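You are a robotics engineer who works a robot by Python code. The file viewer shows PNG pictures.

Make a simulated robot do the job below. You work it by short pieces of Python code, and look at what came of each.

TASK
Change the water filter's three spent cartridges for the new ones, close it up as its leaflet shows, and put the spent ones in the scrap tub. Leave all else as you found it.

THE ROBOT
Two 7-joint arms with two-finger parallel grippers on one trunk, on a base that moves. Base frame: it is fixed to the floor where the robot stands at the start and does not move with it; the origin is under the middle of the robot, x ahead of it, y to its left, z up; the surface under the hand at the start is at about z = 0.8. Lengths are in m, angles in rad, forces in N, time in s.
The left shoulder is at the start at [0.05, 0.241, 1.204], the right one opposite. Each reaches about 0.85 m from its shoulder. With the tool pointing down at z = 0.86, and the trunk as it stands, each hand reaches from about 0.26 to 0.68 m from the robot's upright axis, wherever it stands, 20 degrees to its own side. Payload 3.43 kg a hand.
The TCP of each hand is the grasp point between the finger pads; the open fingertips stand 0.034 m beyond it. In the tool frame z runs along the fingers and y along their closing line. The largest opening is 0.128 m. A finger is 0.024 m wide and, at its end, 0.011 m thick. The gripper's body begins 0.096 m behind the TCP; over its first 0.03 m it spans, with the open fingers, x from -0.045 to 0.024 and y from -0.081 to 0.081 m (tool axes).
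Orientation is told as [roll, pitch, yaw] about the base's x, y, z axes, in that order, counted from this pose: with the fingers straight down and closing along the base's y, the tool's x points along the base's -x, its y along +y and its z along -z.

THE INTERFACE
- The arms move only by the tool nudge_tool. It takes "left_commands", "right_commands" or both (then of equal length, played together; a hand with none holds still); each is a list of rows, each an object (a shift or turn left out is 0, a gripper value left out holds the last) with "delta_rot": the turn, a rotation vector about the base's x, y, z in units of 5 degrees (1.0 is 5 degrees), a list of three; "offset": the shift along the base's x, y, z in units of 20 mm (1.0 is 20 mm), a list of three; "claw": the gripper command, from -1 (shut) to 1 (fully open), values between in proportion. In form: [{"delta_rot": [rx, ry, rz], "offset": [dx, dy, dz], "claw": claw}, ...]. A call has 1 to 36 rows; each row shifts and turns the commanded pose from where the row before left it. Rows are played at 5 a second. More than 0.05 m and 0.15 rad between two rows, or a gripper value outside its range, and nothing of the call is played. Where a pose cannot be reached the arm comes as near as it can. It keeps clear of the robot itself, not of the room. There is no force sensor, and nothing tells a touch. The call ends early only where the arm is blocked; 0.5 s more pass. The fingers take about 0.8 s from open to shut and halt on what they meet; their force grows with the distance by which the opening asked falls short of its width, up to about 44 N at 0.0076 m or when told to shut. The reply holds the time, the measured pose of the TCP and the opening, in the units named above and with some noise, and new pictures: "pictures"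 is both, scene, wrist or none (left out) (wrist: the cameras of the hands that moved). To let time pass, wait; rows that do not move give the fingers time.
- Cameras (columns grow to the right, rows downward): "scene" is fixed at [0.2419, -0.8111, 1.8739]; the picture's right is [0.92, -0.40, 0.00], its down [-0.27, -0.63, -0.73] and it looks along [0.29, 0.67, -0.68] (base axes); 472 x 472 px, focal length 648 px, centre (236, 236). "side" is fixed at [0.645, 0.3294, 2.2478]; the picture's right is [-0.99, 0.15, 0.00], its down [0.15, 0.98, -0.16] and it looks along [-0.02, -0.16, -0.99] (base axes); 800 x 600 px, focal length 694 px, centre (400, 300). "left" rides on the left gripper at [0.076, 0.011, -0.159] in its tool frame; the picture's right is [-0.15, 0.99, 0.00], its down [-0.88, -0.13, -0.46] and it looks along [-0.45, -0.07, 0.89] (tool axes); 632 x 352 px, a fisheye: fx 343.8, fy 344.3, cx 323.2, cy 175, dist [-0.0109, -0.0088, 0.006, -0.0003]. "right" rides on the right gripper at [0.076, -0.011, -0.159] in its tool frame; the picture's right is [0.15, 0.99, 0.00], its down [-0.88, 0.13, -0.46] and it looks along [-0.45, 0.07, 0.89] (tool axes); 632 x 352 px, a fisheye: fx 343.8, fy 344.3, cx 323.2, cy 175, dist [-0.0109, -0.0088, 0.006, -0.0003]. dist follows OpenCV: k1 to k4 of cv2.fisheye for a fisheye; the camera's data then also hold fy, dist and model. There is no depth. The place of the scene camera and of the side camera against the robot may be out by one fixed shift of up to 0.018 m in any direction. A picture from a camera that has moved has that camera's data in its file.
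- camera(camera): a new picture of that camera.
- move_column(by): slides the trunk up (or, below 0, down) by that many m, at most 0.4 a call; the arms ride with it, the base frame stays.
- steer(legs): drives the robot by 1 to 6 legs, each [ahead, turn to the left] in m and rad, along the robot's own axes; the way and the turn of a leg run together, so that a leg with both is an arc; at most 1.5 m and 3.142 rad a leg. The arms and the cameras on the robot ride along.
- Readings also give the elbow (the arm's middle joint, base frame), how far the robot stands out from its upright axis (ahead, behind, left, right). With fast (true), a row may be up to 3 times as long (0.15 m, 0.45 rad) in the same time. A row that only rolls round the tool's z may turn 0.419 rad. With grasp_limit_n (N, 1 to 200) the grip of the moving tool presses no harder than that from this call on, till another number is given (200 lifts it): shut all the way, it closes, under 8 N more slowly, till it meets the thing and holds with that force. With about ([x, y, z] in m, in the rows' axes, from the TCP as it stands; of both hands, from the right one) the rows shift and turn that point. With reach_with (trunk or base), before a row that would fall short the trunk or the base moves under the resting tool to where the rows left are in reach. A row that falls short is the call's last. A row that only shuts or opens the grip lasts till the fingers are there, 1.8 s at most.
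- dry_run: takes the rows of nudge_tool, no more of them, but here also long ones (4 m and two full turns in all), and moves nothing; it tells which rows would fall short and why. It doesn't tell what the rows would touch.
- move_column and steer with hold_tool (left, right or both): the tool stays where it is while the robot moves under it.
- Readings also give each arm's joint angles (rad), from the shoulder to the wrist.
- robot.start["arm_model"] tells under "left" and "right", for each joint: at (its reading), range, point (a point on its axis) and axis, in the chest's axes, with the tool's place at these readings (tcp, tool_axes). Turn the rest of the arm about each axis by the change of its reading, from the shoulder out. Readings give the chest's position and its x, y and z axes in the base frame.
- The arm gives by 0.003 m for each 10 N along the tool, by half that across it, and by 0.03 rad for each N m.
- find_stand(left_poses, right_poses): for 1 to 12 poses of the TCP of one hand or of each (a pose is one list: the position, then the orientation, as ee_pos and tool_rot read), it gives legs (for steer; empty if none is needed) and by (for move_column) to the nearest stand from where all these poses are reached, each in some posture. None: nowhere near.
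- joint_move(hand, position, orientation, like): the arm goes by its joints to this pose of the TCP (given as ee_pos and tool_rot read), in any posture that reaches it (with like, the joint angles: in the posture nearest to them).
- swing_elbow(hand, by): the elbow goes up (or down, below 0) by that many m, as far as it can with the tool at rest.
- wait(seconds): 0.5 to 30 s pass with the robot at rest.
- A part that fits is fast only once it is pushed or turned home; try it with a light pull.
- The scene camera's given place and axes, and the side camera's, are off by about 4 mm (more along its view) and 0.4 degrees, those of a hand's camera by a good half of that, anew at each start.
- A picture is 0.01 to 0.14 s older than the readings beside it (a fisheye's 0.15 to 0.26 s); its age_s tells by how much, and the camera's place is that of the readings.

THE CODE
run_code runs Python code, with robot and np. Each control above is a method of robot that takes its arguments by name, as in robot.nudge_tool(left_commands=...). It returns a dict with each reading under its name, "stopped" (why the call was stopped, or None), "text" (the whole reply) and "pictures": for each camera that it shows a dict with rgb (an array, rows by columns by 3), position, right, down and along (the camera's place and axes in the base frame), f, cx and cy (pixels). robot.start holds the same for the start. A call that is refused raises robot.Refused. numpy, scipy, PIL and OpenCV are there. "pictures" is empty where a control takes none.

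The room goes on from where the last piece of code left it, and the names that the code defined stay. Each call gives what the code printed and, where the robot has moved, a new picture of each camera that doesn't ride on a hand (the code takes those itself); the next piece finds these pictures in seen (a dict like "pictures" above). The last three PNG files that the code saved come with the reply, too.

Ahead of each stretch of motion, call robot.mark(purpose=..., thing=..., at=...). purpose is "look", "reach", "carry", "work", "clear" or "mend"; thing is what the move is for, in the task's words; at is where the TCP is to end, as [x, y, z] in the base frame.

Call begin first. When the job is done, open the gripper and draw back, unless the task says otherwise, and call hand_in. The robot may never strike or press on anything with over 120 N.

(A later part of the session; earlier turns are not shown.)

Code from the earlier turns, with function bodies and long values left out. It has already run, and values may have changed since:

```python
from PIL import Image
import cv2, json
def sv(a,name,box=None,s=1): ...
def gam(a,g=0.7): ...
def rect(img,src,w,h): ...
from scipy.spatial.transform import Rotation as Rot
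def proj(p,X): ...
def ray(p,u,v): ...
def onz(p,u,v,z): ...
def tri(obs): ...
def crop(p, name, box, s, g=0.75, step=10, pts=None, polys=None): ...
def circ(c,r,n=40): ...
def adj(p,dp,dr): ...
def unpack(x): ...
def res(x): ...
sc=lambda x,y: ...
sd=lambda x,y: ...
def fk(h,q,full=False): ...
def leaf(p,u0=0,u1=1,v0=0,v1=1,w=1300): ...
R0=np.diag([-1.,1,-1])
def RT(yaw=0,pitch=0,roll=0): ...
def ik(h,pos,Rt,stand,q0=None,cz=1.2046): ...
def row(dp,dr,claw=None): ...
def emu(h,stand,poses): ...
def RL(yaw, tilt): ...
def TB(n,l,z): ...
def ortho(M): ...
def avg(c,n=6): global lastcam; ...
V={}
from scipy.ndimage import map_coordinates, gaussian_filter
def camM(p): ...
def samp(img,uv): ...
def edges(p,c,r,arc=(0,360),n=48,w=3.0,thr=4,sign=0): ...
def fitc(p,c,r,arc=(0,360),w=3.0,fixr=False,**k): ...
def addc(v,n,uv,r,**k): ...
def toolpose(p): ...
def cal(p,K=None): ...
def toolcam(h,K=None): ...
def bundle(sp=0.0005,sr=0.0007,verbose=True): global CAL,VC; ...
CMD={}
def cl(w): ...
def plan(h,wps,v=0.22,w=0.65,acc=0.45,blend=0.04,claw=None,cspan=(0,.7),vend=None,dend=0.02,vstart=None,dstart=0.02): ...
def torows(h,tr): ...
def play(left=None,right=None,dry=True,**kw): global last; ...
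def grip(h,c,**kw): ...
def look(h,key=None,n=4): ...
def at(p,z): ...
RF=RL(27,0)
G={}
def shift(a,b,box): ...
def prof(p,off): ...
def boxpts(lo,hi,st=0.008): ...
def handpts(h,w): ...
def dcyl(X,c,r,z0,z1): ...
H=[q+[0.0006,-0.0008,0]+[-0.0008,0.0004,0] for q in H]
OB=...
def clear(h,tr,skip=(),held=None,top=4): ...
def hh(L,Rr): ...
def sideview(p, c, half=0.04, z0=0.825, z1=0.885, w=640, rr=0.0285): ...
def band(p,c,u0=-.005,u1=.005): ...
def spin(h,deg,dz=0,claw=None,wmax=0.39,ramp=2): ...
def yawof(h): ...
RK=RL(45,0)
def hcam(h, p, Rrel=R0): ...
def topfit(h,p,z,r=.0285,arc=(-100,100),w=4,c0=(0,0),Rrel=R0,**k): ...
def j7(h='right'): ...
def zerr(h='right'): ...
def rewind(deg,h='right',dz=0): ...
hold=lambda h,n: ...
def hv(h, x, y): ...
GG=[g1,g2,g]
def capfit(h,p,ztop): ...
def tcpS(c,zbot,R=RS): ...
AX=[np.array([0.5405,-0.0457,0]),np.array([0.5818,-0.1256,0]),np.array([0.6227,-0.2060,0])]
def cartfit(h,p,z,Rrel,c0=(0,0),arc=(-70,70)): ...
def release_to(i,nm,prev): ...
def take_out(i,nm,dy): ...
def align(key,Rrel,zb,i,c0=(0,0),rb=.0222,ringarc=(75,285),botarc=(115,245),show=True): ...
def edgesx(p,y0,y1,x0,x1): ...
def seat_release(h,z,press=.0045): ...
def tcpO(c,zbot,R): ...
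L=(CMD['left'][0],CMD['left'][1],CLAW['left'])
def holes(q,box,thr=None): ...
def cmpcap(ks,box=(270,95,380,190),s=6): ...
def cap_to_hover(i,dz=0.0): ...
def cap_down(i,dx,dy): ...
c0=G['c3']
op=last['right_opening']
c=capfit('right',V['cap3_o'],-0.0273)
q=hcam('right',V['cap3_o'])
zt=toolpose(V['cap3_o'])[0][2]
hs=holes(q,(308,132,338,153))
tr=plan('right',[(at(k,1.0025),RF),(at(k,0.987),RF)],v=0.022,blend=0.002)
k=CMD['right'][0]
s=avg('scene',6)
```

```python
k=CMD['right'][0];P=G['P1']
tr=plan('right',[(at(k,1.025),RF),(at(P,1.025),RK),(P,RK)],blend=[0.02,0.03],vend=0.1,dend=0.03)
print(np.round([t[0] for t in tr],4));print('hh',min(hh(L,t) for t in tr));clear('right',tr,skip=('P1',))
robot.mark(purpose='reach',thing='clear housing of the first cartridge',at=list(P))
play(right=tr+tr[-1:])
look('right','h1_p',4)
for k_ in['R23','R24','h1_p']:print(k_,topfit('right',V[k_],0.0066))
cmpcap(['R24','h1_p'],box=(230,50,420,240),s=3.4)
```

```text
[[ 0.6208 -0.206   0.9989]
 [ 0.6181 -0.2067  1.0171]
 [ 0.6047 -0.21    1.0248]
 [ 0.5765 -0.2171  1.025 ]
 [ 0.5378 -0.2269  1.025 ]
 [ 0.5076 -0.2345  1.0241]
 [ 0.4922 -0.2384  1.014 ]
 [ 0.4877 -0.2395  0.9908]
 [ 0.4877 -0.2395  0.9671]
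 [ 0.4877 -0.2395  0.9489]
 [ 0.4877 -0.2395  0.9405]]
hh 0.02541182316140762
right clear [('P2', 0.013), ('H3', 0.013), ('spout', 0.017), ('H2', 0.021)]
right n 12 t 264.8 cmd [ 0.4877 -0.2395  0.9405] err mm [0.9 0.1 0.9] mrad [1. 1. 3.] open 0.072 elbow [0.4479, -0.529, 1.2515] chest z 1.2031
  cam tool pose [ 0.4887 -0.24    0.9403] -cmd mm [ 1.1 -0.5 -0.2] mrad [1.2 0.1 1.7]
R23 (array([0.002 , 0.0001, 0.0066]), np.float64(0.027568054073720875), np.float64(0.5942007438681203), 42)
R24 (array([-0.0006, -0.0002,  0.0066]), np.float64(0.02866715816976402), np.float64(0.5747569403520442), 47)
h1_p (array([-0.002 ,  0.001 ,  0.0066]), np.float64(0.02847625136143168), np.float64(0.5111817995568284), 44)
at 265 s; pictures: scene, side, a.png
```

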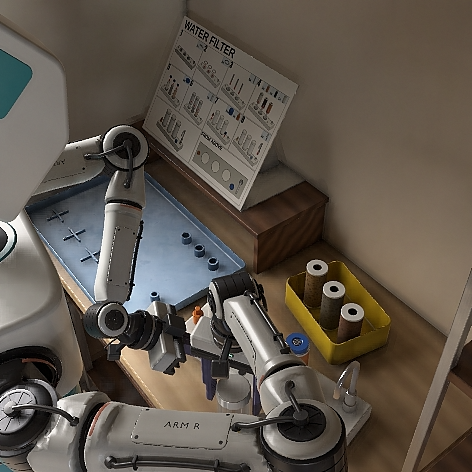

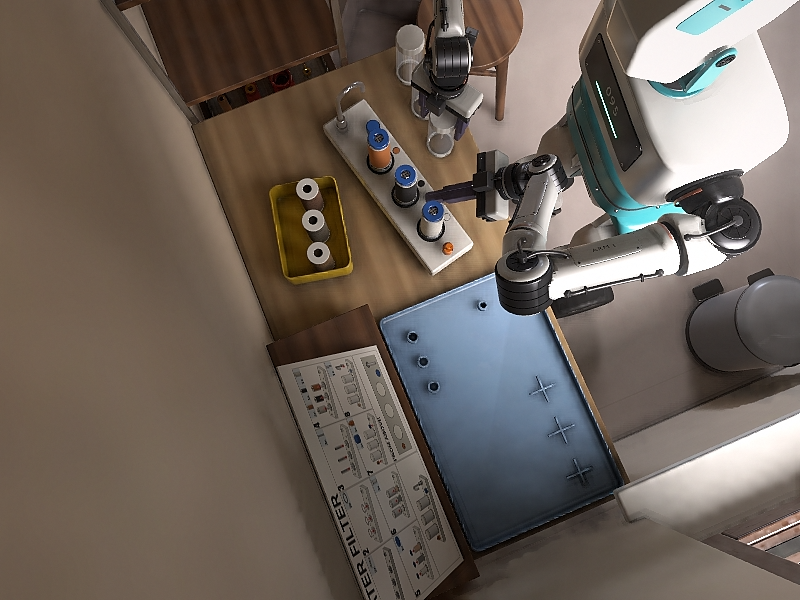

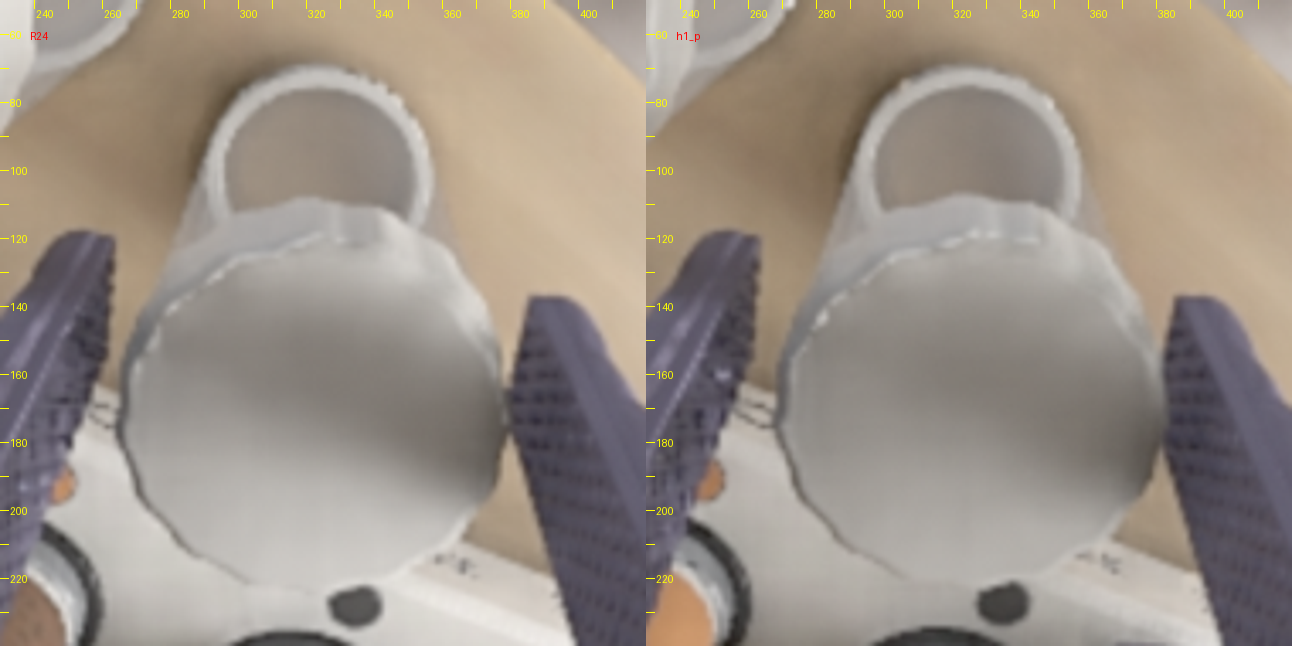

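```python
k=CMD['right'][0]+hv('right',-0.0009,0.001)
play(right=[(k,RK,cl(0.072)),(k,RK,-1)],dry=False,grasp_limit_n=200)
look('right','h1_g',4);print(topfit('right',V['h1_g'],0.0066))
q=hcam('right',V['h1_g']);foot=fitc(q,[0,0,-0.1405],0.0285,arc=(100,260),w=3);print('foot',foot)
crop(q,'a.png',(230,50,420,240),5,polys=[circ(foot[0],foot[1])])
g=GG[0]
tr=plan('right',[(at(k,1.00),RK),(at(k,1.138),RL(105,0)),(at(g,1.138),RL(222,0)),(at(g,1.114),RL(222,0))],v=0.22,w=1.3,blend=[0.03,0.03,0.018],vend=0.07,dend=0.012)
print(len(tr));print(np.round([np.r_[t[0],np.degrees(Rot.from_matrix(t[1]@R0.T).as_euler('xyz')[2])] for t in tr],3))
print('hh',min(hh(L,t) for t in tr));clear('right',tr,skip=('P1',),held=(0.029,-0.1435,0.0066),top=6)
d=robot.dry_run(right_commands=torows('right',tr));print(d['text'])
```

```text
right n 2 t 265.9 cmd [ 0.4863 -0.2394  0.9405] err mm [ 2.1 -1.3  0.5] mrad [ 1. -3.  3.] open 0.0578 elbow [0.4479, -0.529, 1.2515] chest z 1.203
  cam tool pose [ 0.4882 -0.2411  0.9418] -cmd mm [ 1.8 -1.6  1.3] mrad [ 1.  -3.6  3.9]
(array([ 0.0001, -0.0001,  0.0066]), np.float64(0.028257567029506336), np.float64(0.489997907266298), 38)
foot (array([ 0.0011,  0.0011, -0.1405]), np.float64(0.029514983930351114), np.float64(0.32210812932106303), 48)
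18
[[   0.486   -0.239    0.95    45.   ]
 [   0.486   -0.239    0.976   45.12 ]
 [   0.486   -0.239    1.012   50.951]
 [   0.486   -0.239    1.038   61.677]
 [   0.486   -0.239    1.072   76.125]
 [   0.486   -0.239    1.105   90.558]
 [   0.487   -0.237    1.128  102.068]
 [   0.49    -0.226    1.138  113.09 ]
 [   0.496   -0.204    1.138  126.114]
 [   0.503   -0.18     1.138  140.665]
 [   0.509   -0.156    1.138  155.217]
 [   0.516   -0.132    1.138  169.768]
 [   0.523   -0.108    1.138 -175.681]
 [   0.529   -0.084    1.138 -161.13 ]
 [   0.535   -0.062    1.138 -148.149]
 [   0.539   -0.05     1.136 -140.669]
 [   0.54    -0.046    1.123 -138.043]
 [   0.54    -0.045    1.114 -138.   ]]
hh 0.03143761787024851
right clear [('held-H1', 0.009), ('P2', 0.017), ('held-H2', 0.032), ('held-P2', 0.032), ('held-H3', 0.078), ('spout', 0.081)]
every row is in reach
at 266 s; pictures: scene, side, a.png
```

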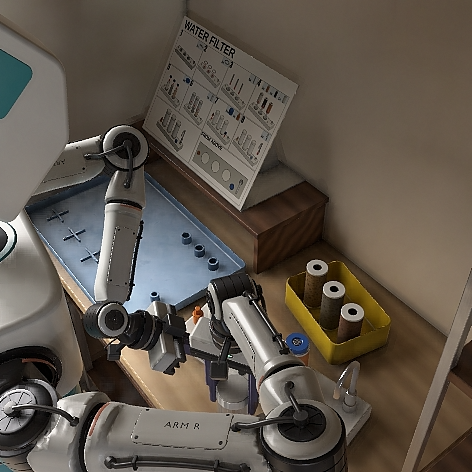

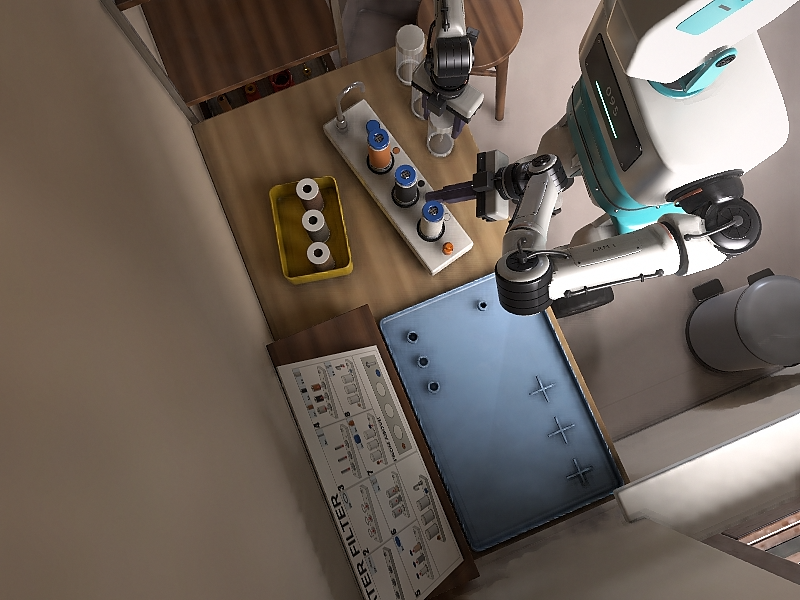

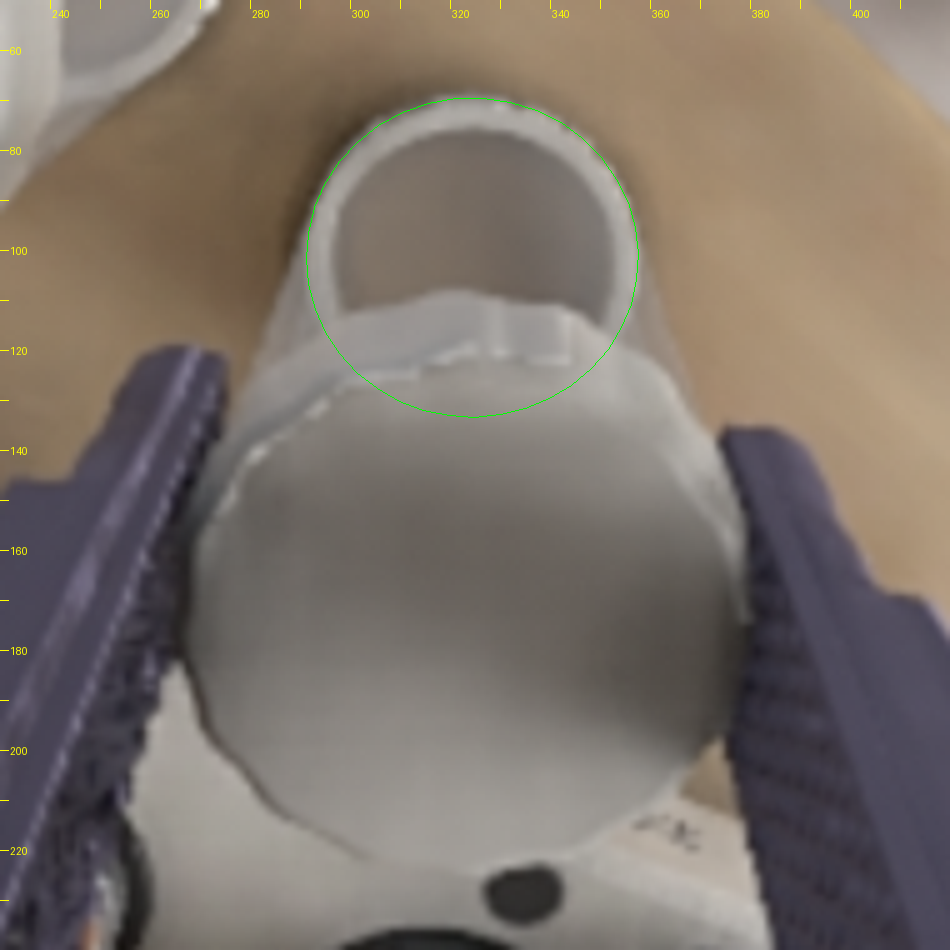

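```python
robot.mark(purpose='carry',thing='clear housing over the first cartridge',at=list(at(g,0.99)))
play(right=tr+tr[-1:],fast=True)
print(j7())
look('right','h1_o',6)
q=hcam('right',V['h1_o']);zt=toolpose(V['h1_o'])[0][2]
print(topfit('right',V['h1_o'],0.0066))
foot=fitc(q,[0,0,-0.1405],0.0295,arc=(100,260),w=3);print('foot',foot)
crop(q,'a.png',(260,10,390,140),8,g=0.7)
crop(q,'b.png',(260,10,390,140),8,g=0.7,polys=[circ(foot[0],foot[1]),circ([0,0,0.963-zt],0.02),circ([0,0,0.954-zt],0.0222),circ([0,0,0.8395-zt],0.0295)])
```

```text
right n 19 t 270.0 cmd [ 0.5398 -0.0455  1.114 ] err mm [ 0.9 -1.4  0.1] mrad [3. 3. 3.] open 0.0578 elbow [0.4918, -0.3365, 1.2861] chest z 1.2043
-2.417
  cam tool pose [ 0.5417 -0.0454  1.1127] -cmd mm [ 2.   0.1 -1.3] mrad [1.6 2.4 1.8]
(array([-0.0003, -0.0004,  0.0066]), np.float64(0.028750170344216227), np.float64(0.5541451353839104), 45)
foot (array([ 0.001 ,  0.0008, -0.1405]), np.float64(0.02857477795363836), np.float64(0.16762089002824634), 41)
at 270 s; pictures: scene, side, a.png, b.png
```

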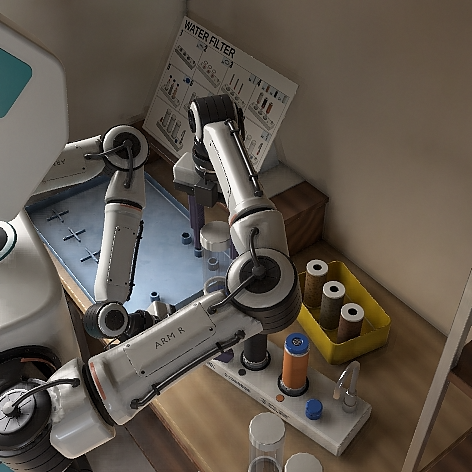

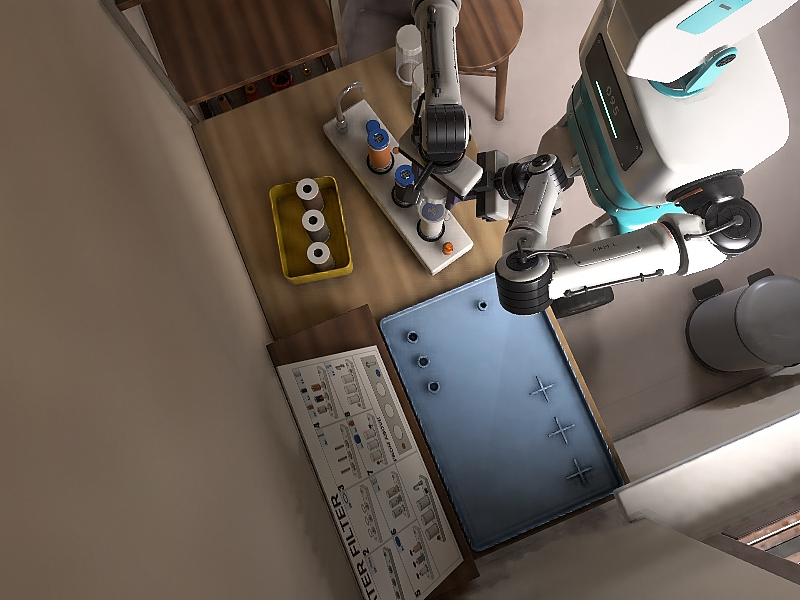

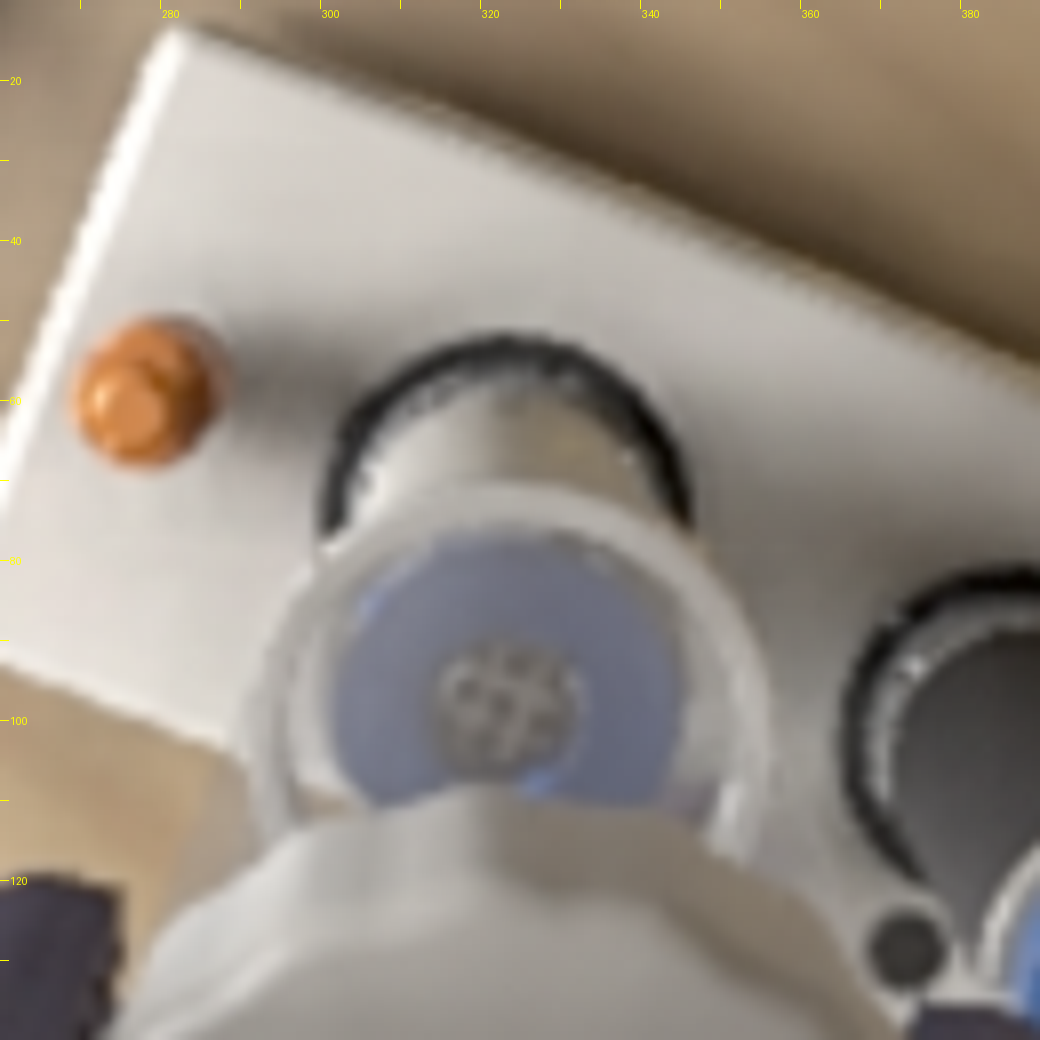

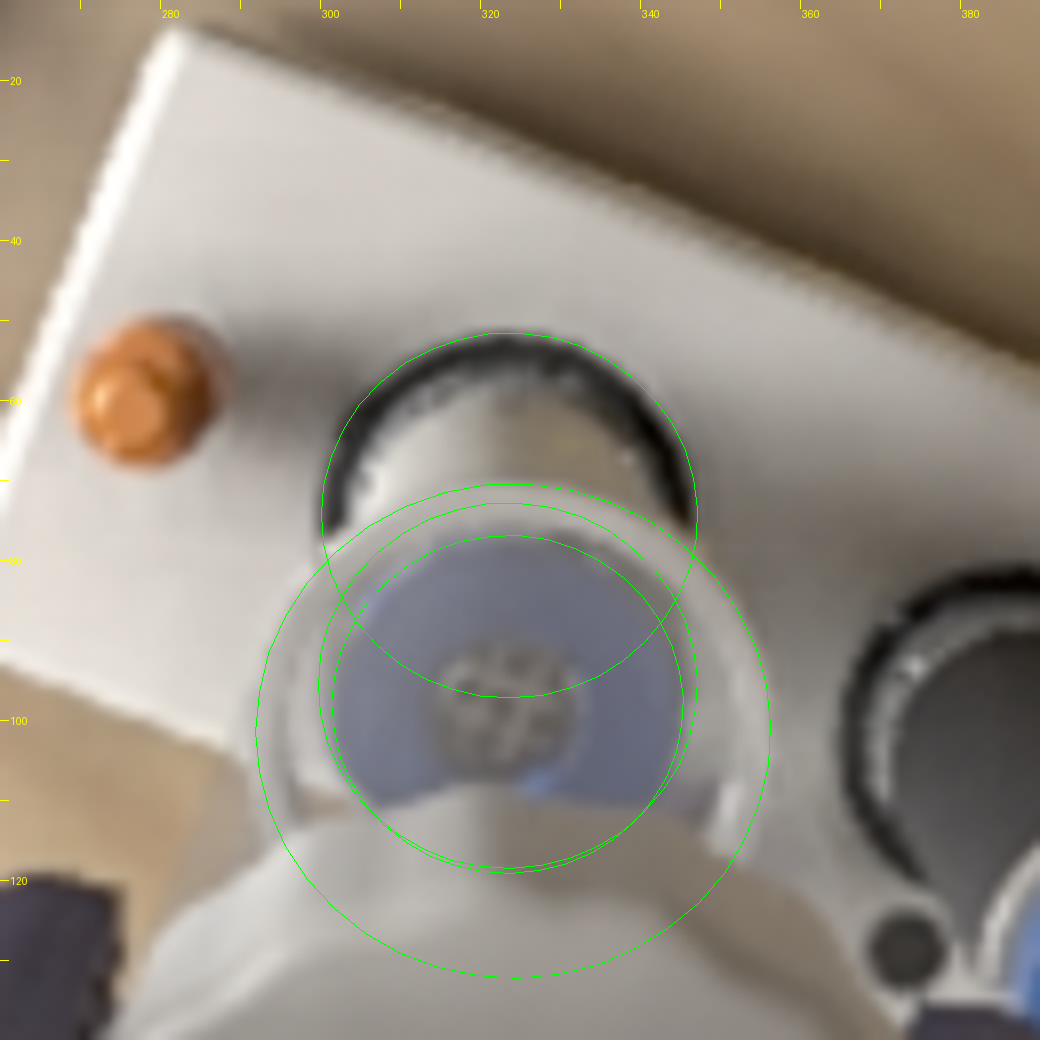

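```python
k=CMD['right'][0]+hv('right',-0.0004,-0.0003)
play(right=plan('right',[(at(k,1.087),None)],v=0.06))
assert zerr()<0.003,zerr()
tr=plan('right',[(at(k,0.989),None)],v=0.14,vend=0.03,dend=0.012)
print('hh',min(hh(L,t) for t in tr))
play(right=tr+tr[-1:])
pl=look('left','Lh1_0',4);print(band(pl,H[0]))
Image.fromarray(sideview(pl,H[0]).astype(np.uint8)).save('a.png')
look('right','h1_d',4);print(topfit('right',V['h1_d'],0.0066));crop(V['h1_d'],'b.png',(230,40,420,240),4)
```

```text
right n 3 t 271.0 cmd [ 0.5399 -0.045   1.087 ] err mm [ 0.1 -2.  -0.2] mrad [3. 3. 3.] open 0.0578 elbow [0.4931, -0.3393, 1.2755] chest z 1.2047
hh 0.03136832106822747
right n 8 t 272.7 cmd [ 0.5399 -0.045   0.989 ] err mm [ 0.1 -1.1  2.3] mrad [4. 1. 3.] open 0.0578 elbow [0.5019, -0.3462, 1.2223] chest z 1.204
  cam tool pose [ 0.509  -0.1002  0.8681] -cmd mm [ 0.9 -1.1  1.2] mrad [-6.6 -8.7 -2.2]
[837.65   4.89  13.03  15.38  78.3  170.36]
  cam tool pose [ 0.5404 -0.0466  0.9908] -cmd mm [ 0.6 -1.6  1.8] mrad [ 1.3 -0.5  1. ]
(array([ 0.0003, -0.0011,  0.0066]), np.float64(0.02800023015820292), np.float64(0.4082421760679357), 46)
at 273 s; pictures: scene, side, a.png, b.png
```

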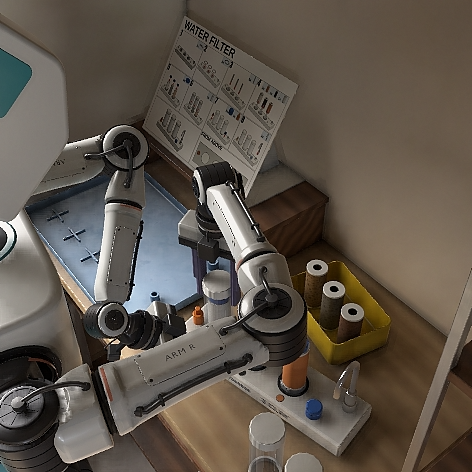

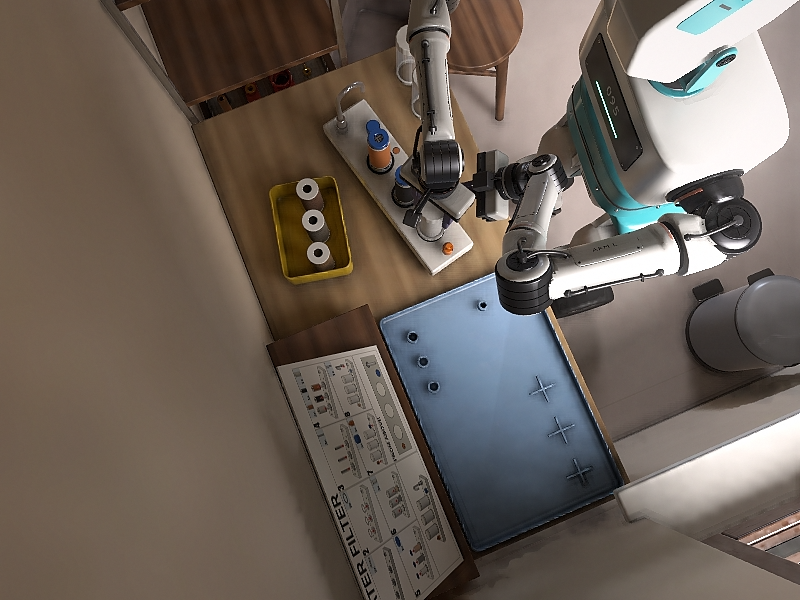

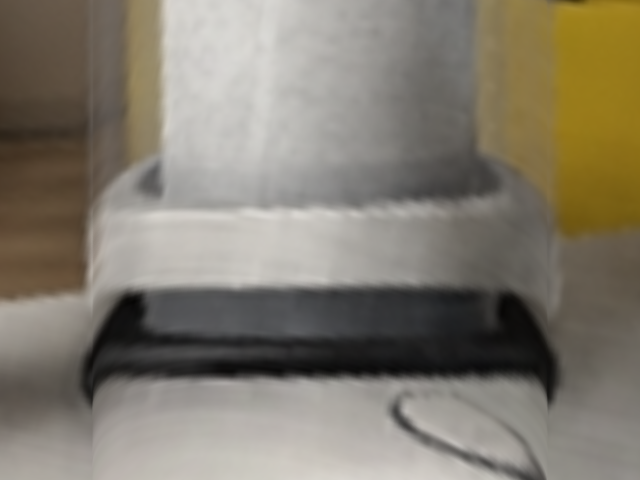

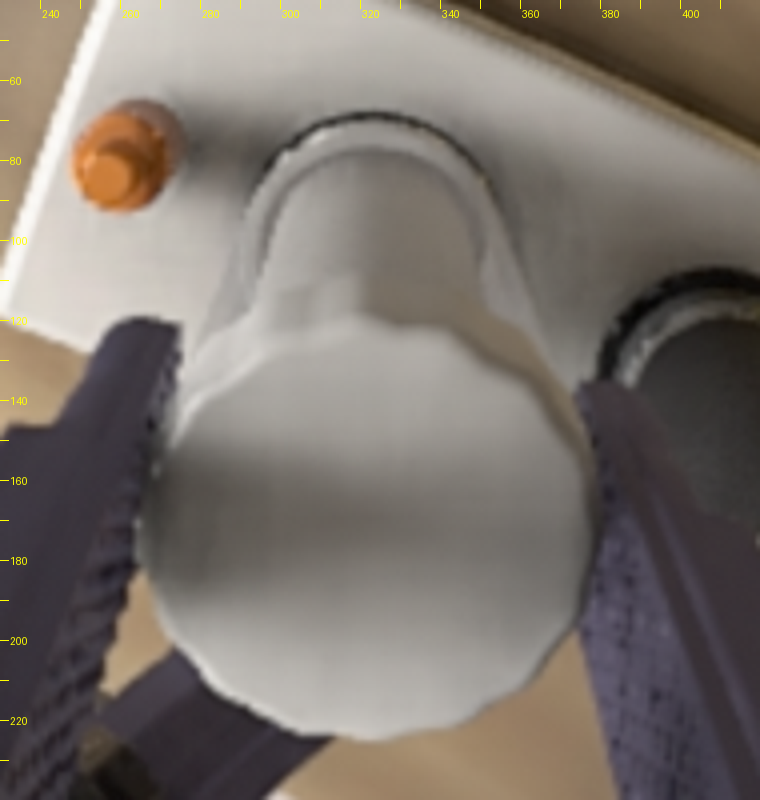

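```python
def foot_z(p,c,u0=-.005,u1=.005):
    im=sideview(p,c);x0=int((u0+.04)/.08*640);x1=int((u1+.04)/.08*640)
    pr=gaussian_filter(im[:,x0:x1].mean((1,2)),2);z=np.linspace(885,825,len(pr));gd=np.gradient(pr)
    m=np.where((z>834)&(z<841))[0];b=m[gd[m].argmax()]
    m=np.where((z>z[b]+2.5)&(z<z[b]+15))[0];t=m[gd[m].argmin()]
    return np.round([z[b],z[t]-z[b]],2)
print('foot',foot_z(V['Lh1_0'],H[0]),'j7',j7())
deg=-np.degrees(2.8-j7());print(deg)
robot.mark(purpose='work',thing='screw the first housing home',at=list(at(CMD['right'][0],0.984)))
tr=spin('right',deg,dz=0.003*deg/360-0.0005)
print('hh',min(hh(L,t) for t in tr))
play(right=tr+tr[-1:]);turned=-deg
print(j7())
pl=look('left','Lh1_1',4);print(foot_z(pl,H[0]))
Image.fromarray(sideview(pl,H[0]).astype(np.uint8)).save('a.png')
```

```text
foot [837.53  11.4 ] j7 -2.377
-296.6202505392272
hh 0.028698318810325585
right n 17 t 276.3 cmd [ 0.5399 -0.045   0.986 ] err mm [ 1.4 -0.5  2.6] mrad [ 2.  1. -6.] open 0.0578 elbow [0.4956, -0.3412, 1.2672] chest z 1.2054
2.782
  cam tool pose [ 0.5091 -0.0998  0.8681] -cmd mm [ 1.  -0.7  1.2] mrad [-6.8 -9.5 -1.5]
[837.78   7.64]
at 276 s; pictures: scene, side, a.png
```

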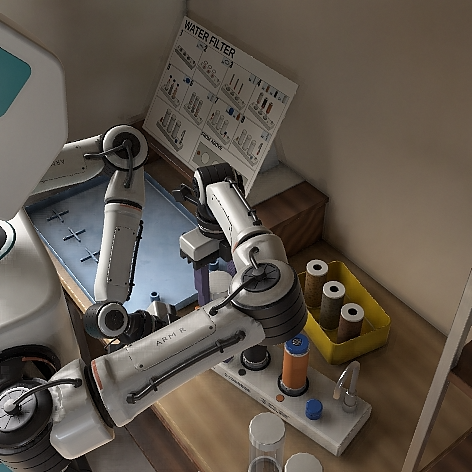

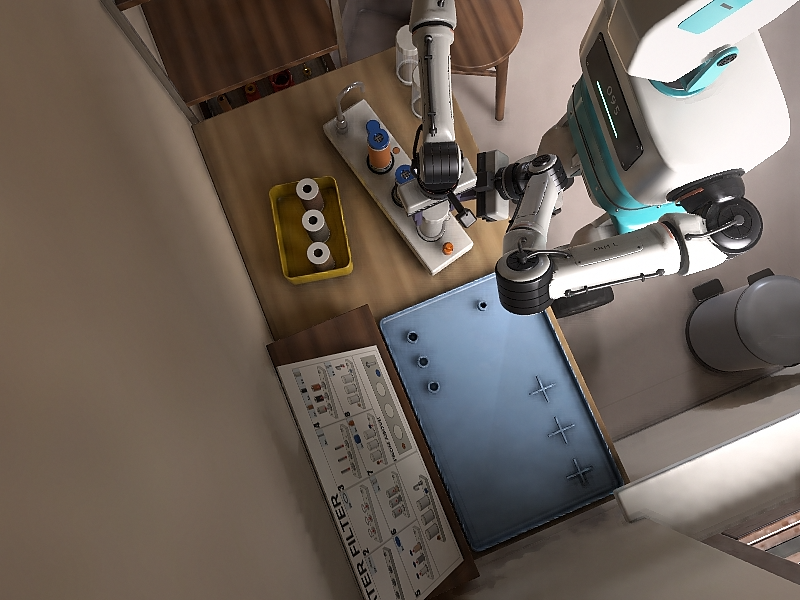

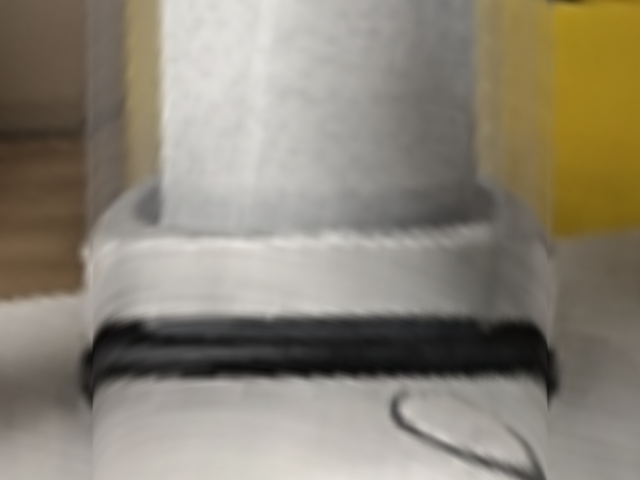

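```python
def stroke(deg,extra=0.0005,ramp=2,tail=1):
    tr=spin('right',-deg,dz=-0.003*deg/360-extra,ramp=ramp)
    play(right=tr+tr[-1:]*tail)
def yawerr():
    return round(1e3*Rot.from_matrix(RT(*last['right_tool_rot'][::-1])@CMD['right'][1].T).as_rotvec()[2],1)
rewind(320,dz=0.001);print(j7(),last['right_opening'])
stroke(320);turned+=320
print(j7(),turned,yawerr())
pl=look('left','Lh1_2',4);print(foot_z(pl,H[0]),band(pl,H[0]))
Image.fromarray(sideview(pl,H[0]).astype(np.uint8)).save('a.png')
```

```text
right n 1 t 277.0 cmd [ 0.5399 -0.045   0.987 ] err mm [ 1.5 -1.9  0.2] mrad [-1.  3.  1.] open 0.0688 elbow [0.4953, -0.3412, 1.2658] chest z 1.2053
right n 17 t 280.9 cmd [ 0.5399 -0.045   0.987 ] err mm [ 1.  -1.4  0.9] mrad [1. 0. 5.] open 0.0688 elbow [0.5011, -0.3435, 1.2192] chest z 1.2054
right n 1 t 282.1 cmd [ 0.5399 -0.045   0.987 ] err mm [ 0.2  0.  -1. ] mrad [1. 0. 3.] open 0.0579 elbow [0.5011, -0.3435, 1.2192] chest z 1.2054
-2.782 0.0579
right n 18 t 285.9 cmd [ 0.5399 -0.045   0.9839] err mm [ 0.7 -0.8 -0.1] mrad [1. 0. 0.] open 0.0579 elbow [0.4924, -0.338, 1.2596] chest z 1.2011
2.784 616.6202505392272 0.4
  cam tool pose [ 0.5092 -0.0999  0.868 ] -cmd mm [ 1.1 -0.8  1.2] mrad [-7.1 -9.3 -1.9]
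[837.78   4.89] [837.78   5.01  14.78  15.58 181.76 175.17]
at 286 s; pictures: scene, side, a.png
```

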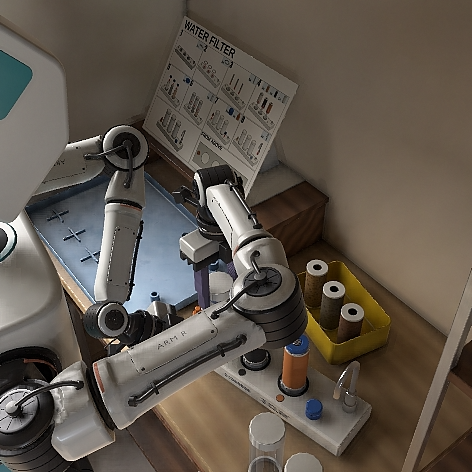

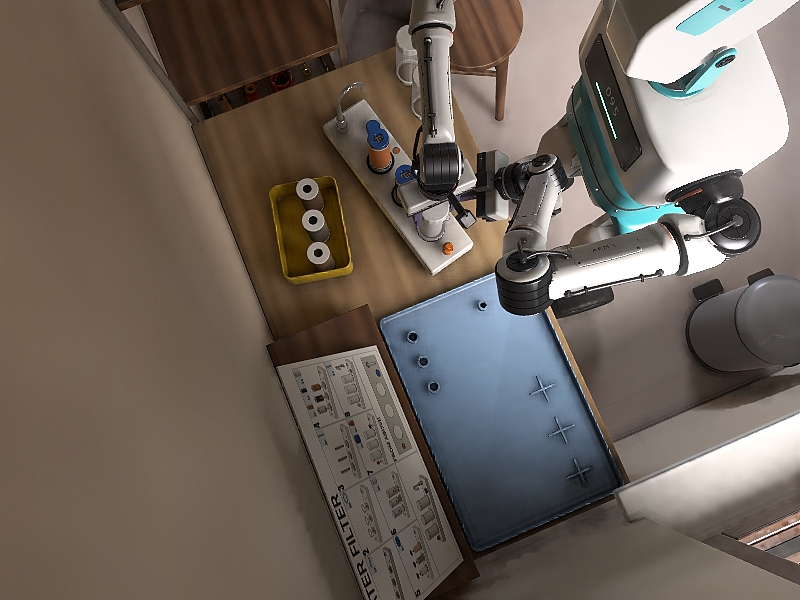

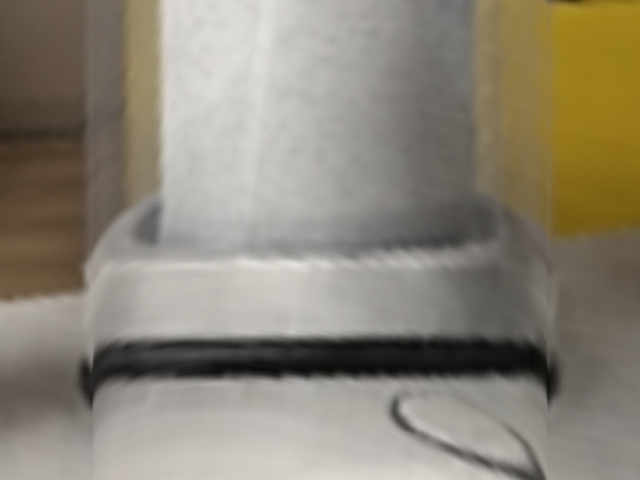

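```python
def rewind2(deg,lim):
    play(right=[(CMD['right'][0],CMD['right'][1],cl(0.069))],dry=False)
    play(right=spin('right',deg))
    grip('right',-1,grasp_limit_n=lim)
def final_stroke(deg,slow=16,step=4):
    p,R=CMD['right'];fast=deg-slow
    n=1
    while True:
        pr=np.array([min(1,(i+1)/3,(n-i+0.6)/3.6) for i in range(n)])
        if np.radians(fast)/pr.sum()*pr.max()<=0.38:break
        n+=1
    a=list(np.cumsum(pr)/pr.sum()*fast)+list(fast+np.arange(1,slow//step+1)*step)
    tr=[(p+[0,0,-0.003*x/360-0.0005*x/deg],Rot.from_euler('z',-np.radians(x)).as_matrix()@R,-1) for x in a]
    # keep each row a pure roll apart from a tiny sink
    play(right=tr+tr[-1:])
rewind2(140,24);print(j7(),last['right_opening'],yawerr())
final_stroke(108);turned+=108
print(j7(),turned,yawerr())
pl=look('left','Lh1_3',4);print(foot_z(pl,H[0]),band(pl,H[0]))
Image.fromarray(sideview(pl,H[0]).astype(np.uint8)).save('a.png')
```

```text
right n 1 t 286.4 cmd [ 0.5399 -0.045   0.9839] err mm [ 0.1 -1.3  0.5] mrad [1. 0. 0.] open 0.0685 elbow [0.4937, -0.3386, 1.2572] chest z 1.201
right n 9 t 288.6 cmd [ 0.5399 -0.045   0.9839] err mm [ 1.4 -1.3  0.3] mrad [-2.  1.  5.] open 0.0685 elbow [0.4987, -0.3417, 1.234] chest z 1.2012
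right n 1 t 289.7 cmd [ 0.5399 -0.045   0.9839] err mm [ 1.8 -0.5  0.8] mrad [-1.  0. -0.] open 0.0585 elbow [0.4988, -0.3429, 1.2364] chest z 1.2012
0.354 0.0585 -0.1
right n 12 t 292.2 cmd [ 0.5399 -0.045   0.9825] err mm [ 0.9 -0.4  0.6] mrad [ 1.  2. 11.] open 0.0584 elbow [0.4973, -0.3441, 1.2512] chest z 1.204
2.222 724.6202505392272 10.9
  cam tool pose [ 0.5094 -0.1     0.868 ] -cmd mm [ 1.3 -0.9  1.1] mrad [-7.1 -9.3 -2. ]
[837.78   4.01] [837.65   4.13  14.15  17.86 187.38 185.1 ]
at 292 s; pictures: scene, side, a.png
```

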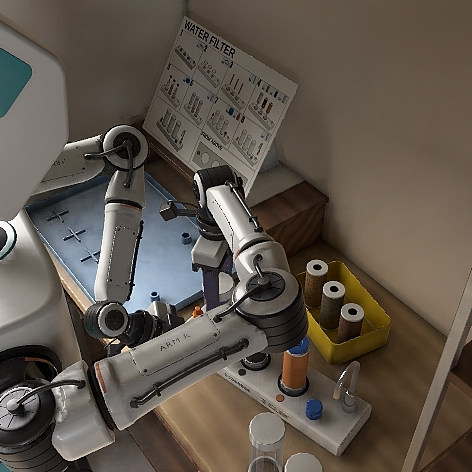

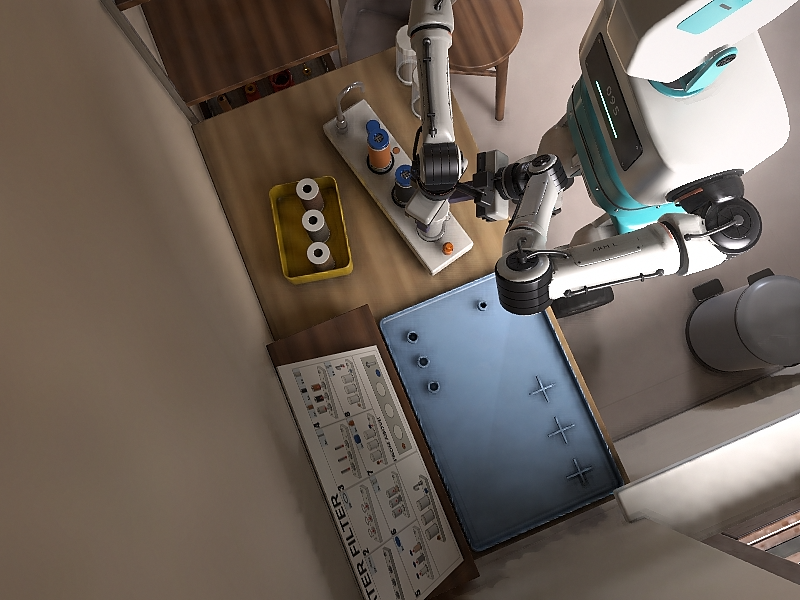

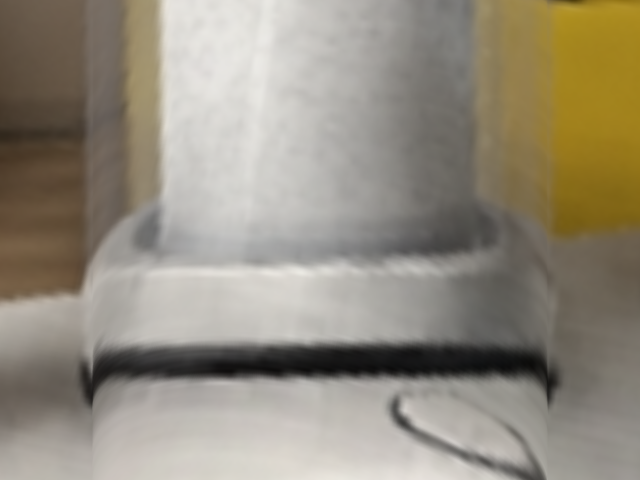

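```python
look('right','h1_t0',4)
def nip(deg,step=4):
    p,R=CMD['right']
    tr=[(p,Rot.from_euler('z',-np.radians(x)).as_matrix()@R,-1) for x in np.arange(1,deg//step+1)*step]
    play(right=tr+tr[-1:],dry=False)
def flute(key,z=0.0066):
    # phase of the fluted top's outline in the hand's frame
    q=hcam('right',V[key]);a=np.radians(np.arange(-180,180,1.));rr=np.linspace(.024,.033,46)
    X=np.stack([np.outer(rr,np.cos(a)),np.outer(rr,np.sin(a)),np.full((len(rr),len(a)),z)],-1).reshape(-1,3)
    uv=(proj(q,X)-.5).astype(np.float32)
    return np.clip(cv2.remap(q['rgb'].astype(np.float32),uv[:,0].reshape(len(rr),-1),uv[:,1].reshape(len(rr),-1),cv2.INTER_CUBIC),0,255)
nip(8);turned+=8
print(j7(),turned,yawerr())
look('right','h1_t1',4)
pl=look('left','Lh1_4',4);print(foot_z(pl,H[0]),band(pl,H[0]))
cmpcap(['h1_t0','h1_t1'],box=(250,55,400,235),s=4.4)
Image.fromarray(np.vstack([flute('h1_t0'),flute('h1_t1')]).astype(np.uint8)).resize((1440,368),Image.BICUBIC).save('b.png')
```

```text
cam tool pose [ 0.5398 -0.046   0.9833] -cmd mm [-0.1 -1.   0.8] mrad [-0.4 -0.6 12. ]
right n 3 t 292.9 cmd [ 0.5399 -0.045   0.9825] err mm [ 2.  -0.5  1.9] mrad [-1. -1. 27.] open 0.0587 elbow [0.5002, -0.3401, 1.2555] chest z 1.2043
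2.346 732.6202505392272 27.5
  cam tool pose [ 0.5394 -0.0449  0.9841] -cmd mm [-0.5  0.1  1.6] mrad [ 1.6 -1.4 29.6]
  cam tool pose [ 0.5093 -0.0998  0.868 ] -cmd mm [ 1.2 -0.7  1.1] mrad [-7.2 -9.3 -1.7]
[837.78   4.01] [837.65   4.13  14.15  16.83 181.48 180.27]
at 293 s; pictures: scene, side, a.png, b.png
```

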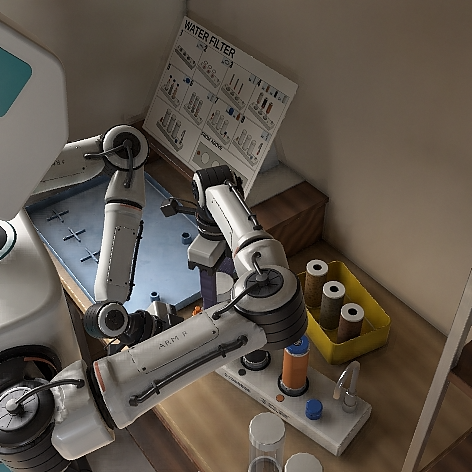

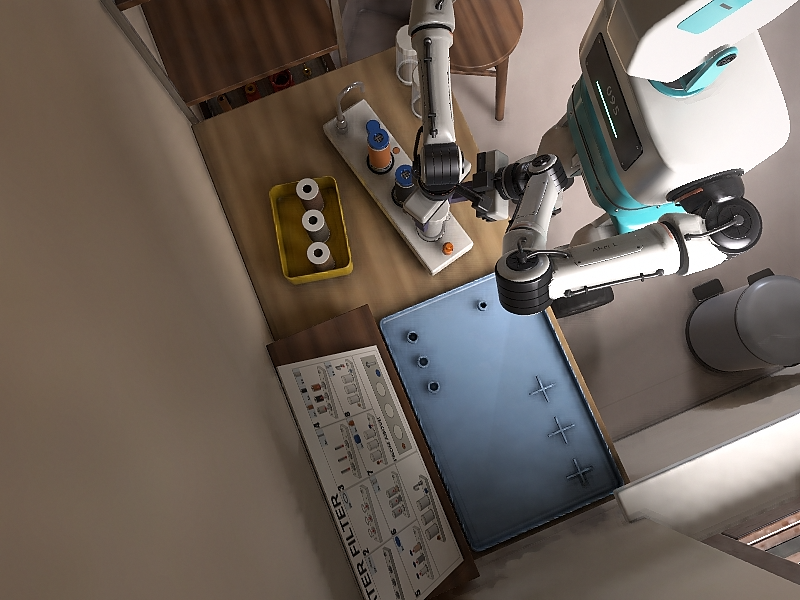

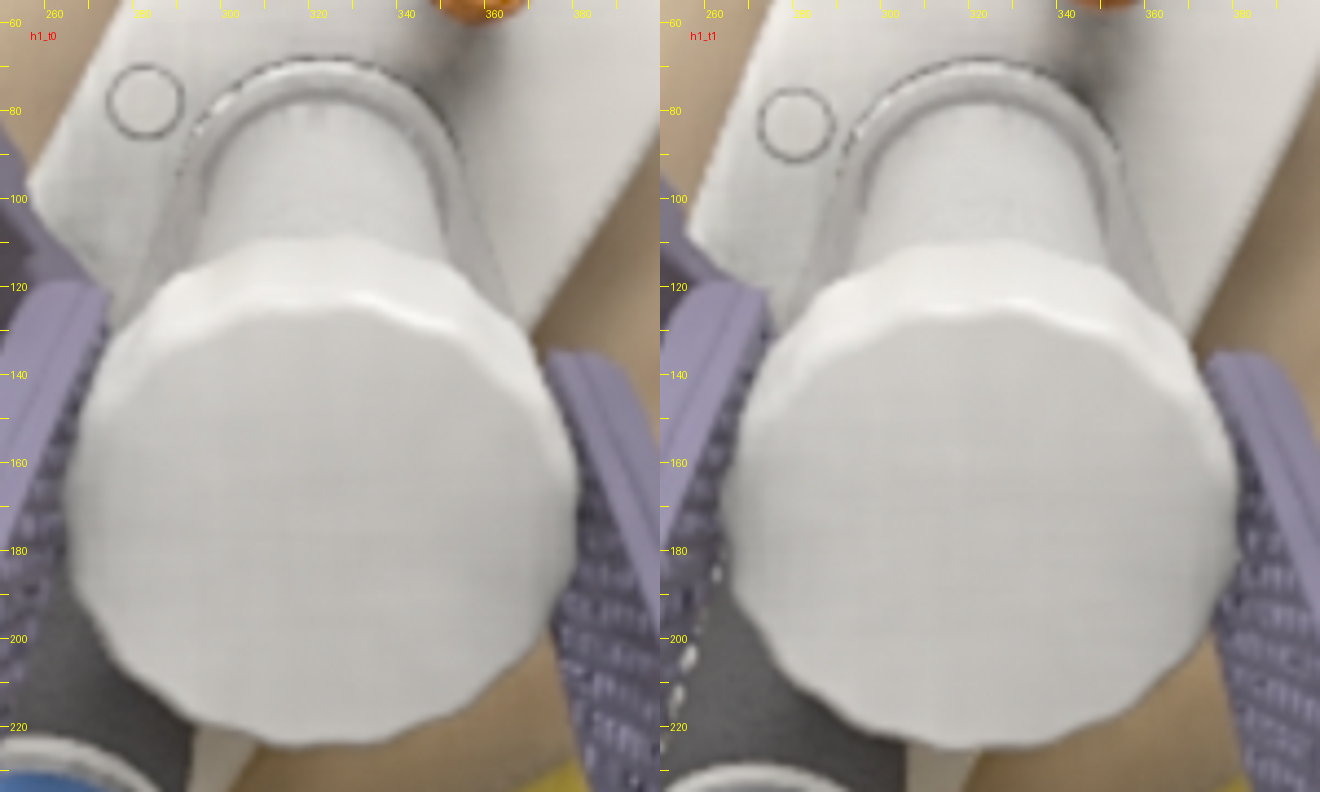

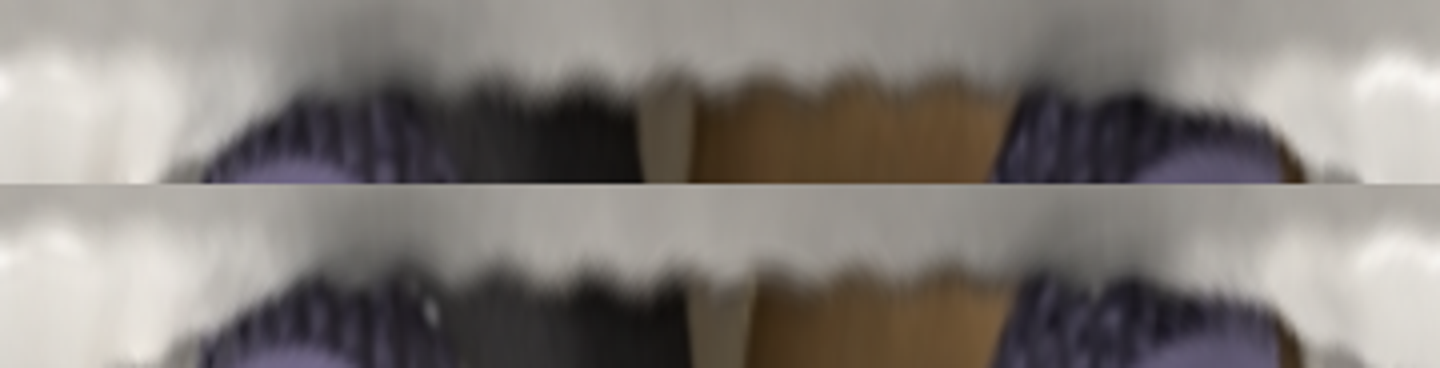

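```python
for k_ in [f'L{i}' for i in range(3,17)]+['Lh1_3','Lh1_4']:
    p=cal(V[k_]);pos,R=toolpose(V[k_])
    try: print(k_,np.round(pos,4),band(p,H[0]),foot_z(p,H[0]))
    except Exception as e: print(k_,np.round(pos,4),'-')
```

```text
L3 [ 0.5109 -0.1005  0.8741] [838.9    4.01  13.78  16.16 183.58 176.18] [838.9    3.88]
L4 [ 0.5141 -0.1018  0.8704] [839.15   4.01  13.78  17.82 179.87 169.76] [839.28   3.88]
L5 [ 0.5148 -0.1023  0.8699] [838.53   4.01  13.9   18.08 179.64 171.69] [838.65   3.88]
L6 [ 0.5141 -0.1023  0.8701] [838.65   4.13  13.9   17.35 175.53 167.5 ] [838.78   3.88]
L7 [ 0.5129 -0.1015  0.8694] [837.9    4.01  13.9   16.75 170.58 163.94] [837.9    3.88]
L8 [ 0.5132 -0.1015  0.8694] [837.78   4.13  13.9   18.55 182.63 174.18] [837.9    3.88]
L9 [ 0.5129 -0.1015  0.8695] [837.9    4.01  13.9   17.87 180.79 175.53] [837.9    4.01]
L10 [ 0.5127 -0.1013  0.8695] [837.9    4.13  13.9   16.24 176.18 169.14] [838.03   3.88]
L11 [ 0.5126 -0.1014  0.8694] [837.9    4.01  13.78  16.75 178.49 170.98] [838.03   3.88]
L12 [ 0.5125 -0.1015  0.8695] [837.9    4.01  13.9   16.19 177.07 170.71] [838.03   3.88]
L13 [ 0.5127 -0.1015  0.8695] [837.9    4.01  13.9   16.91 177.5  172.69] [838.03   3.88]
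L14 [ 0.5128 -0.1014  0.8694] [837.9    4.01  13.78  17.07 177.81 170.78] [837.9    4.01]
L15 [0.3597 0.2265 0.9661] [832.01   8.52  14.66  63.85  70.37  67.98] [835.65   5.89]
L16 [0.3597 0.2263 0.9658] [831.76   8.14  13.15  64.16  70.29  69.43] [835.27   6.14]
Lh1_3 [ 0.5094 -0.1     0.868 ] [837.65   4.13  14.15  17.86 187.38 185.1 ] [837.78   4.01]
Lh1_4 [ 0.5093 -0.0998  0.868 ] [837.65   4.13  14.15  16.83 181.48 180.27] [837.78   4.01]
at 293 s; pictures: none, as the robot has not moved
```

```python
def gapfine(p,c,u0=-.015,u1=.015):
    im=sideview(p,c).mean(2);x0=int((u0+.04)/.08*640);x1=int((u1+.04)/.08*640);z=np.linspace(885,825,im.shape[0]);dz=z[0]-z[1]
    out=[]
    for x in range(x0,x1,8):
        pr=im[:,x:x+8].mean(1);m=(z>833)&(z<848);i=np.where(m)[0][gaussian_filter(pr,6)[m].argmin()]
        s=gaussian_filter(pr,1.5);gd=np.gradient(s)
        def cen(a,b,sg):
            j=a+np.argmax(sg*gd[a:b]);w=np.clip(sg*gd[j-8:j+9],0,None)**2;return (z[j-8:j+9]*w).sum()/w.sum()
        t=cen(i-36,i,-1);b=cen(i,i+36,1)
        k0=int((885-(t+12))/dz);k1=int((885-(t+8))/dz);e=cen(k0,k1,1)
        out.append((t-b,e-b))
    return np.round(np.median(out,0),3),np.round(np.mean(out,0),3)
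for k_ in ['L7','L8','L9','L10','L11','L12','L13','L14','Lh1_2','Lh1_3','Lh1_4']:
    print(k_,gapfine(cal(V[k_]),H[0]))
Image.fromarray(np.hstack([sideview(cal(V['L13']),H[0]),sideview(cal(V['Lh1_4']),H[0])]).astype(np.uint8)).save('a.png')
```

```text
L7 (array([ 3.938, 14.061]), array([ 3.934, 14.178]))
L8 (array([ 3.933, 13.891]), array([ 3.936, 14.143]))
L9 (array([ 3.989, 13.948]), array([ 3.969, 14.202]))
L10 (array([ 3.947, 13.836]), array([ 3.937, 14.138]))
L11 (array([ 3.933, 13.84 ]), array([ 3.932, 14.128]))
L12 (array([ 3.984, 13.865]), array([ 3.953, 14.194]))
L13 (array([ 3.948, 13.899]), array([ 3.935, 14.195]))
L14 (array([ 3.902, 13.911]), array([ 3.923, 14.146]))
Lh1_2 (array([ 4.932, 14.946]), array([ 4.922, 15.118]))
Lh1_3 (array([ 4.048, 14.005]), array([ 4.048, 14.205]))
Lh1_4 (array([ 4.014, 14.069]), array([ 4.019, 14.241]))
at 293 s; pictures: a.png
```

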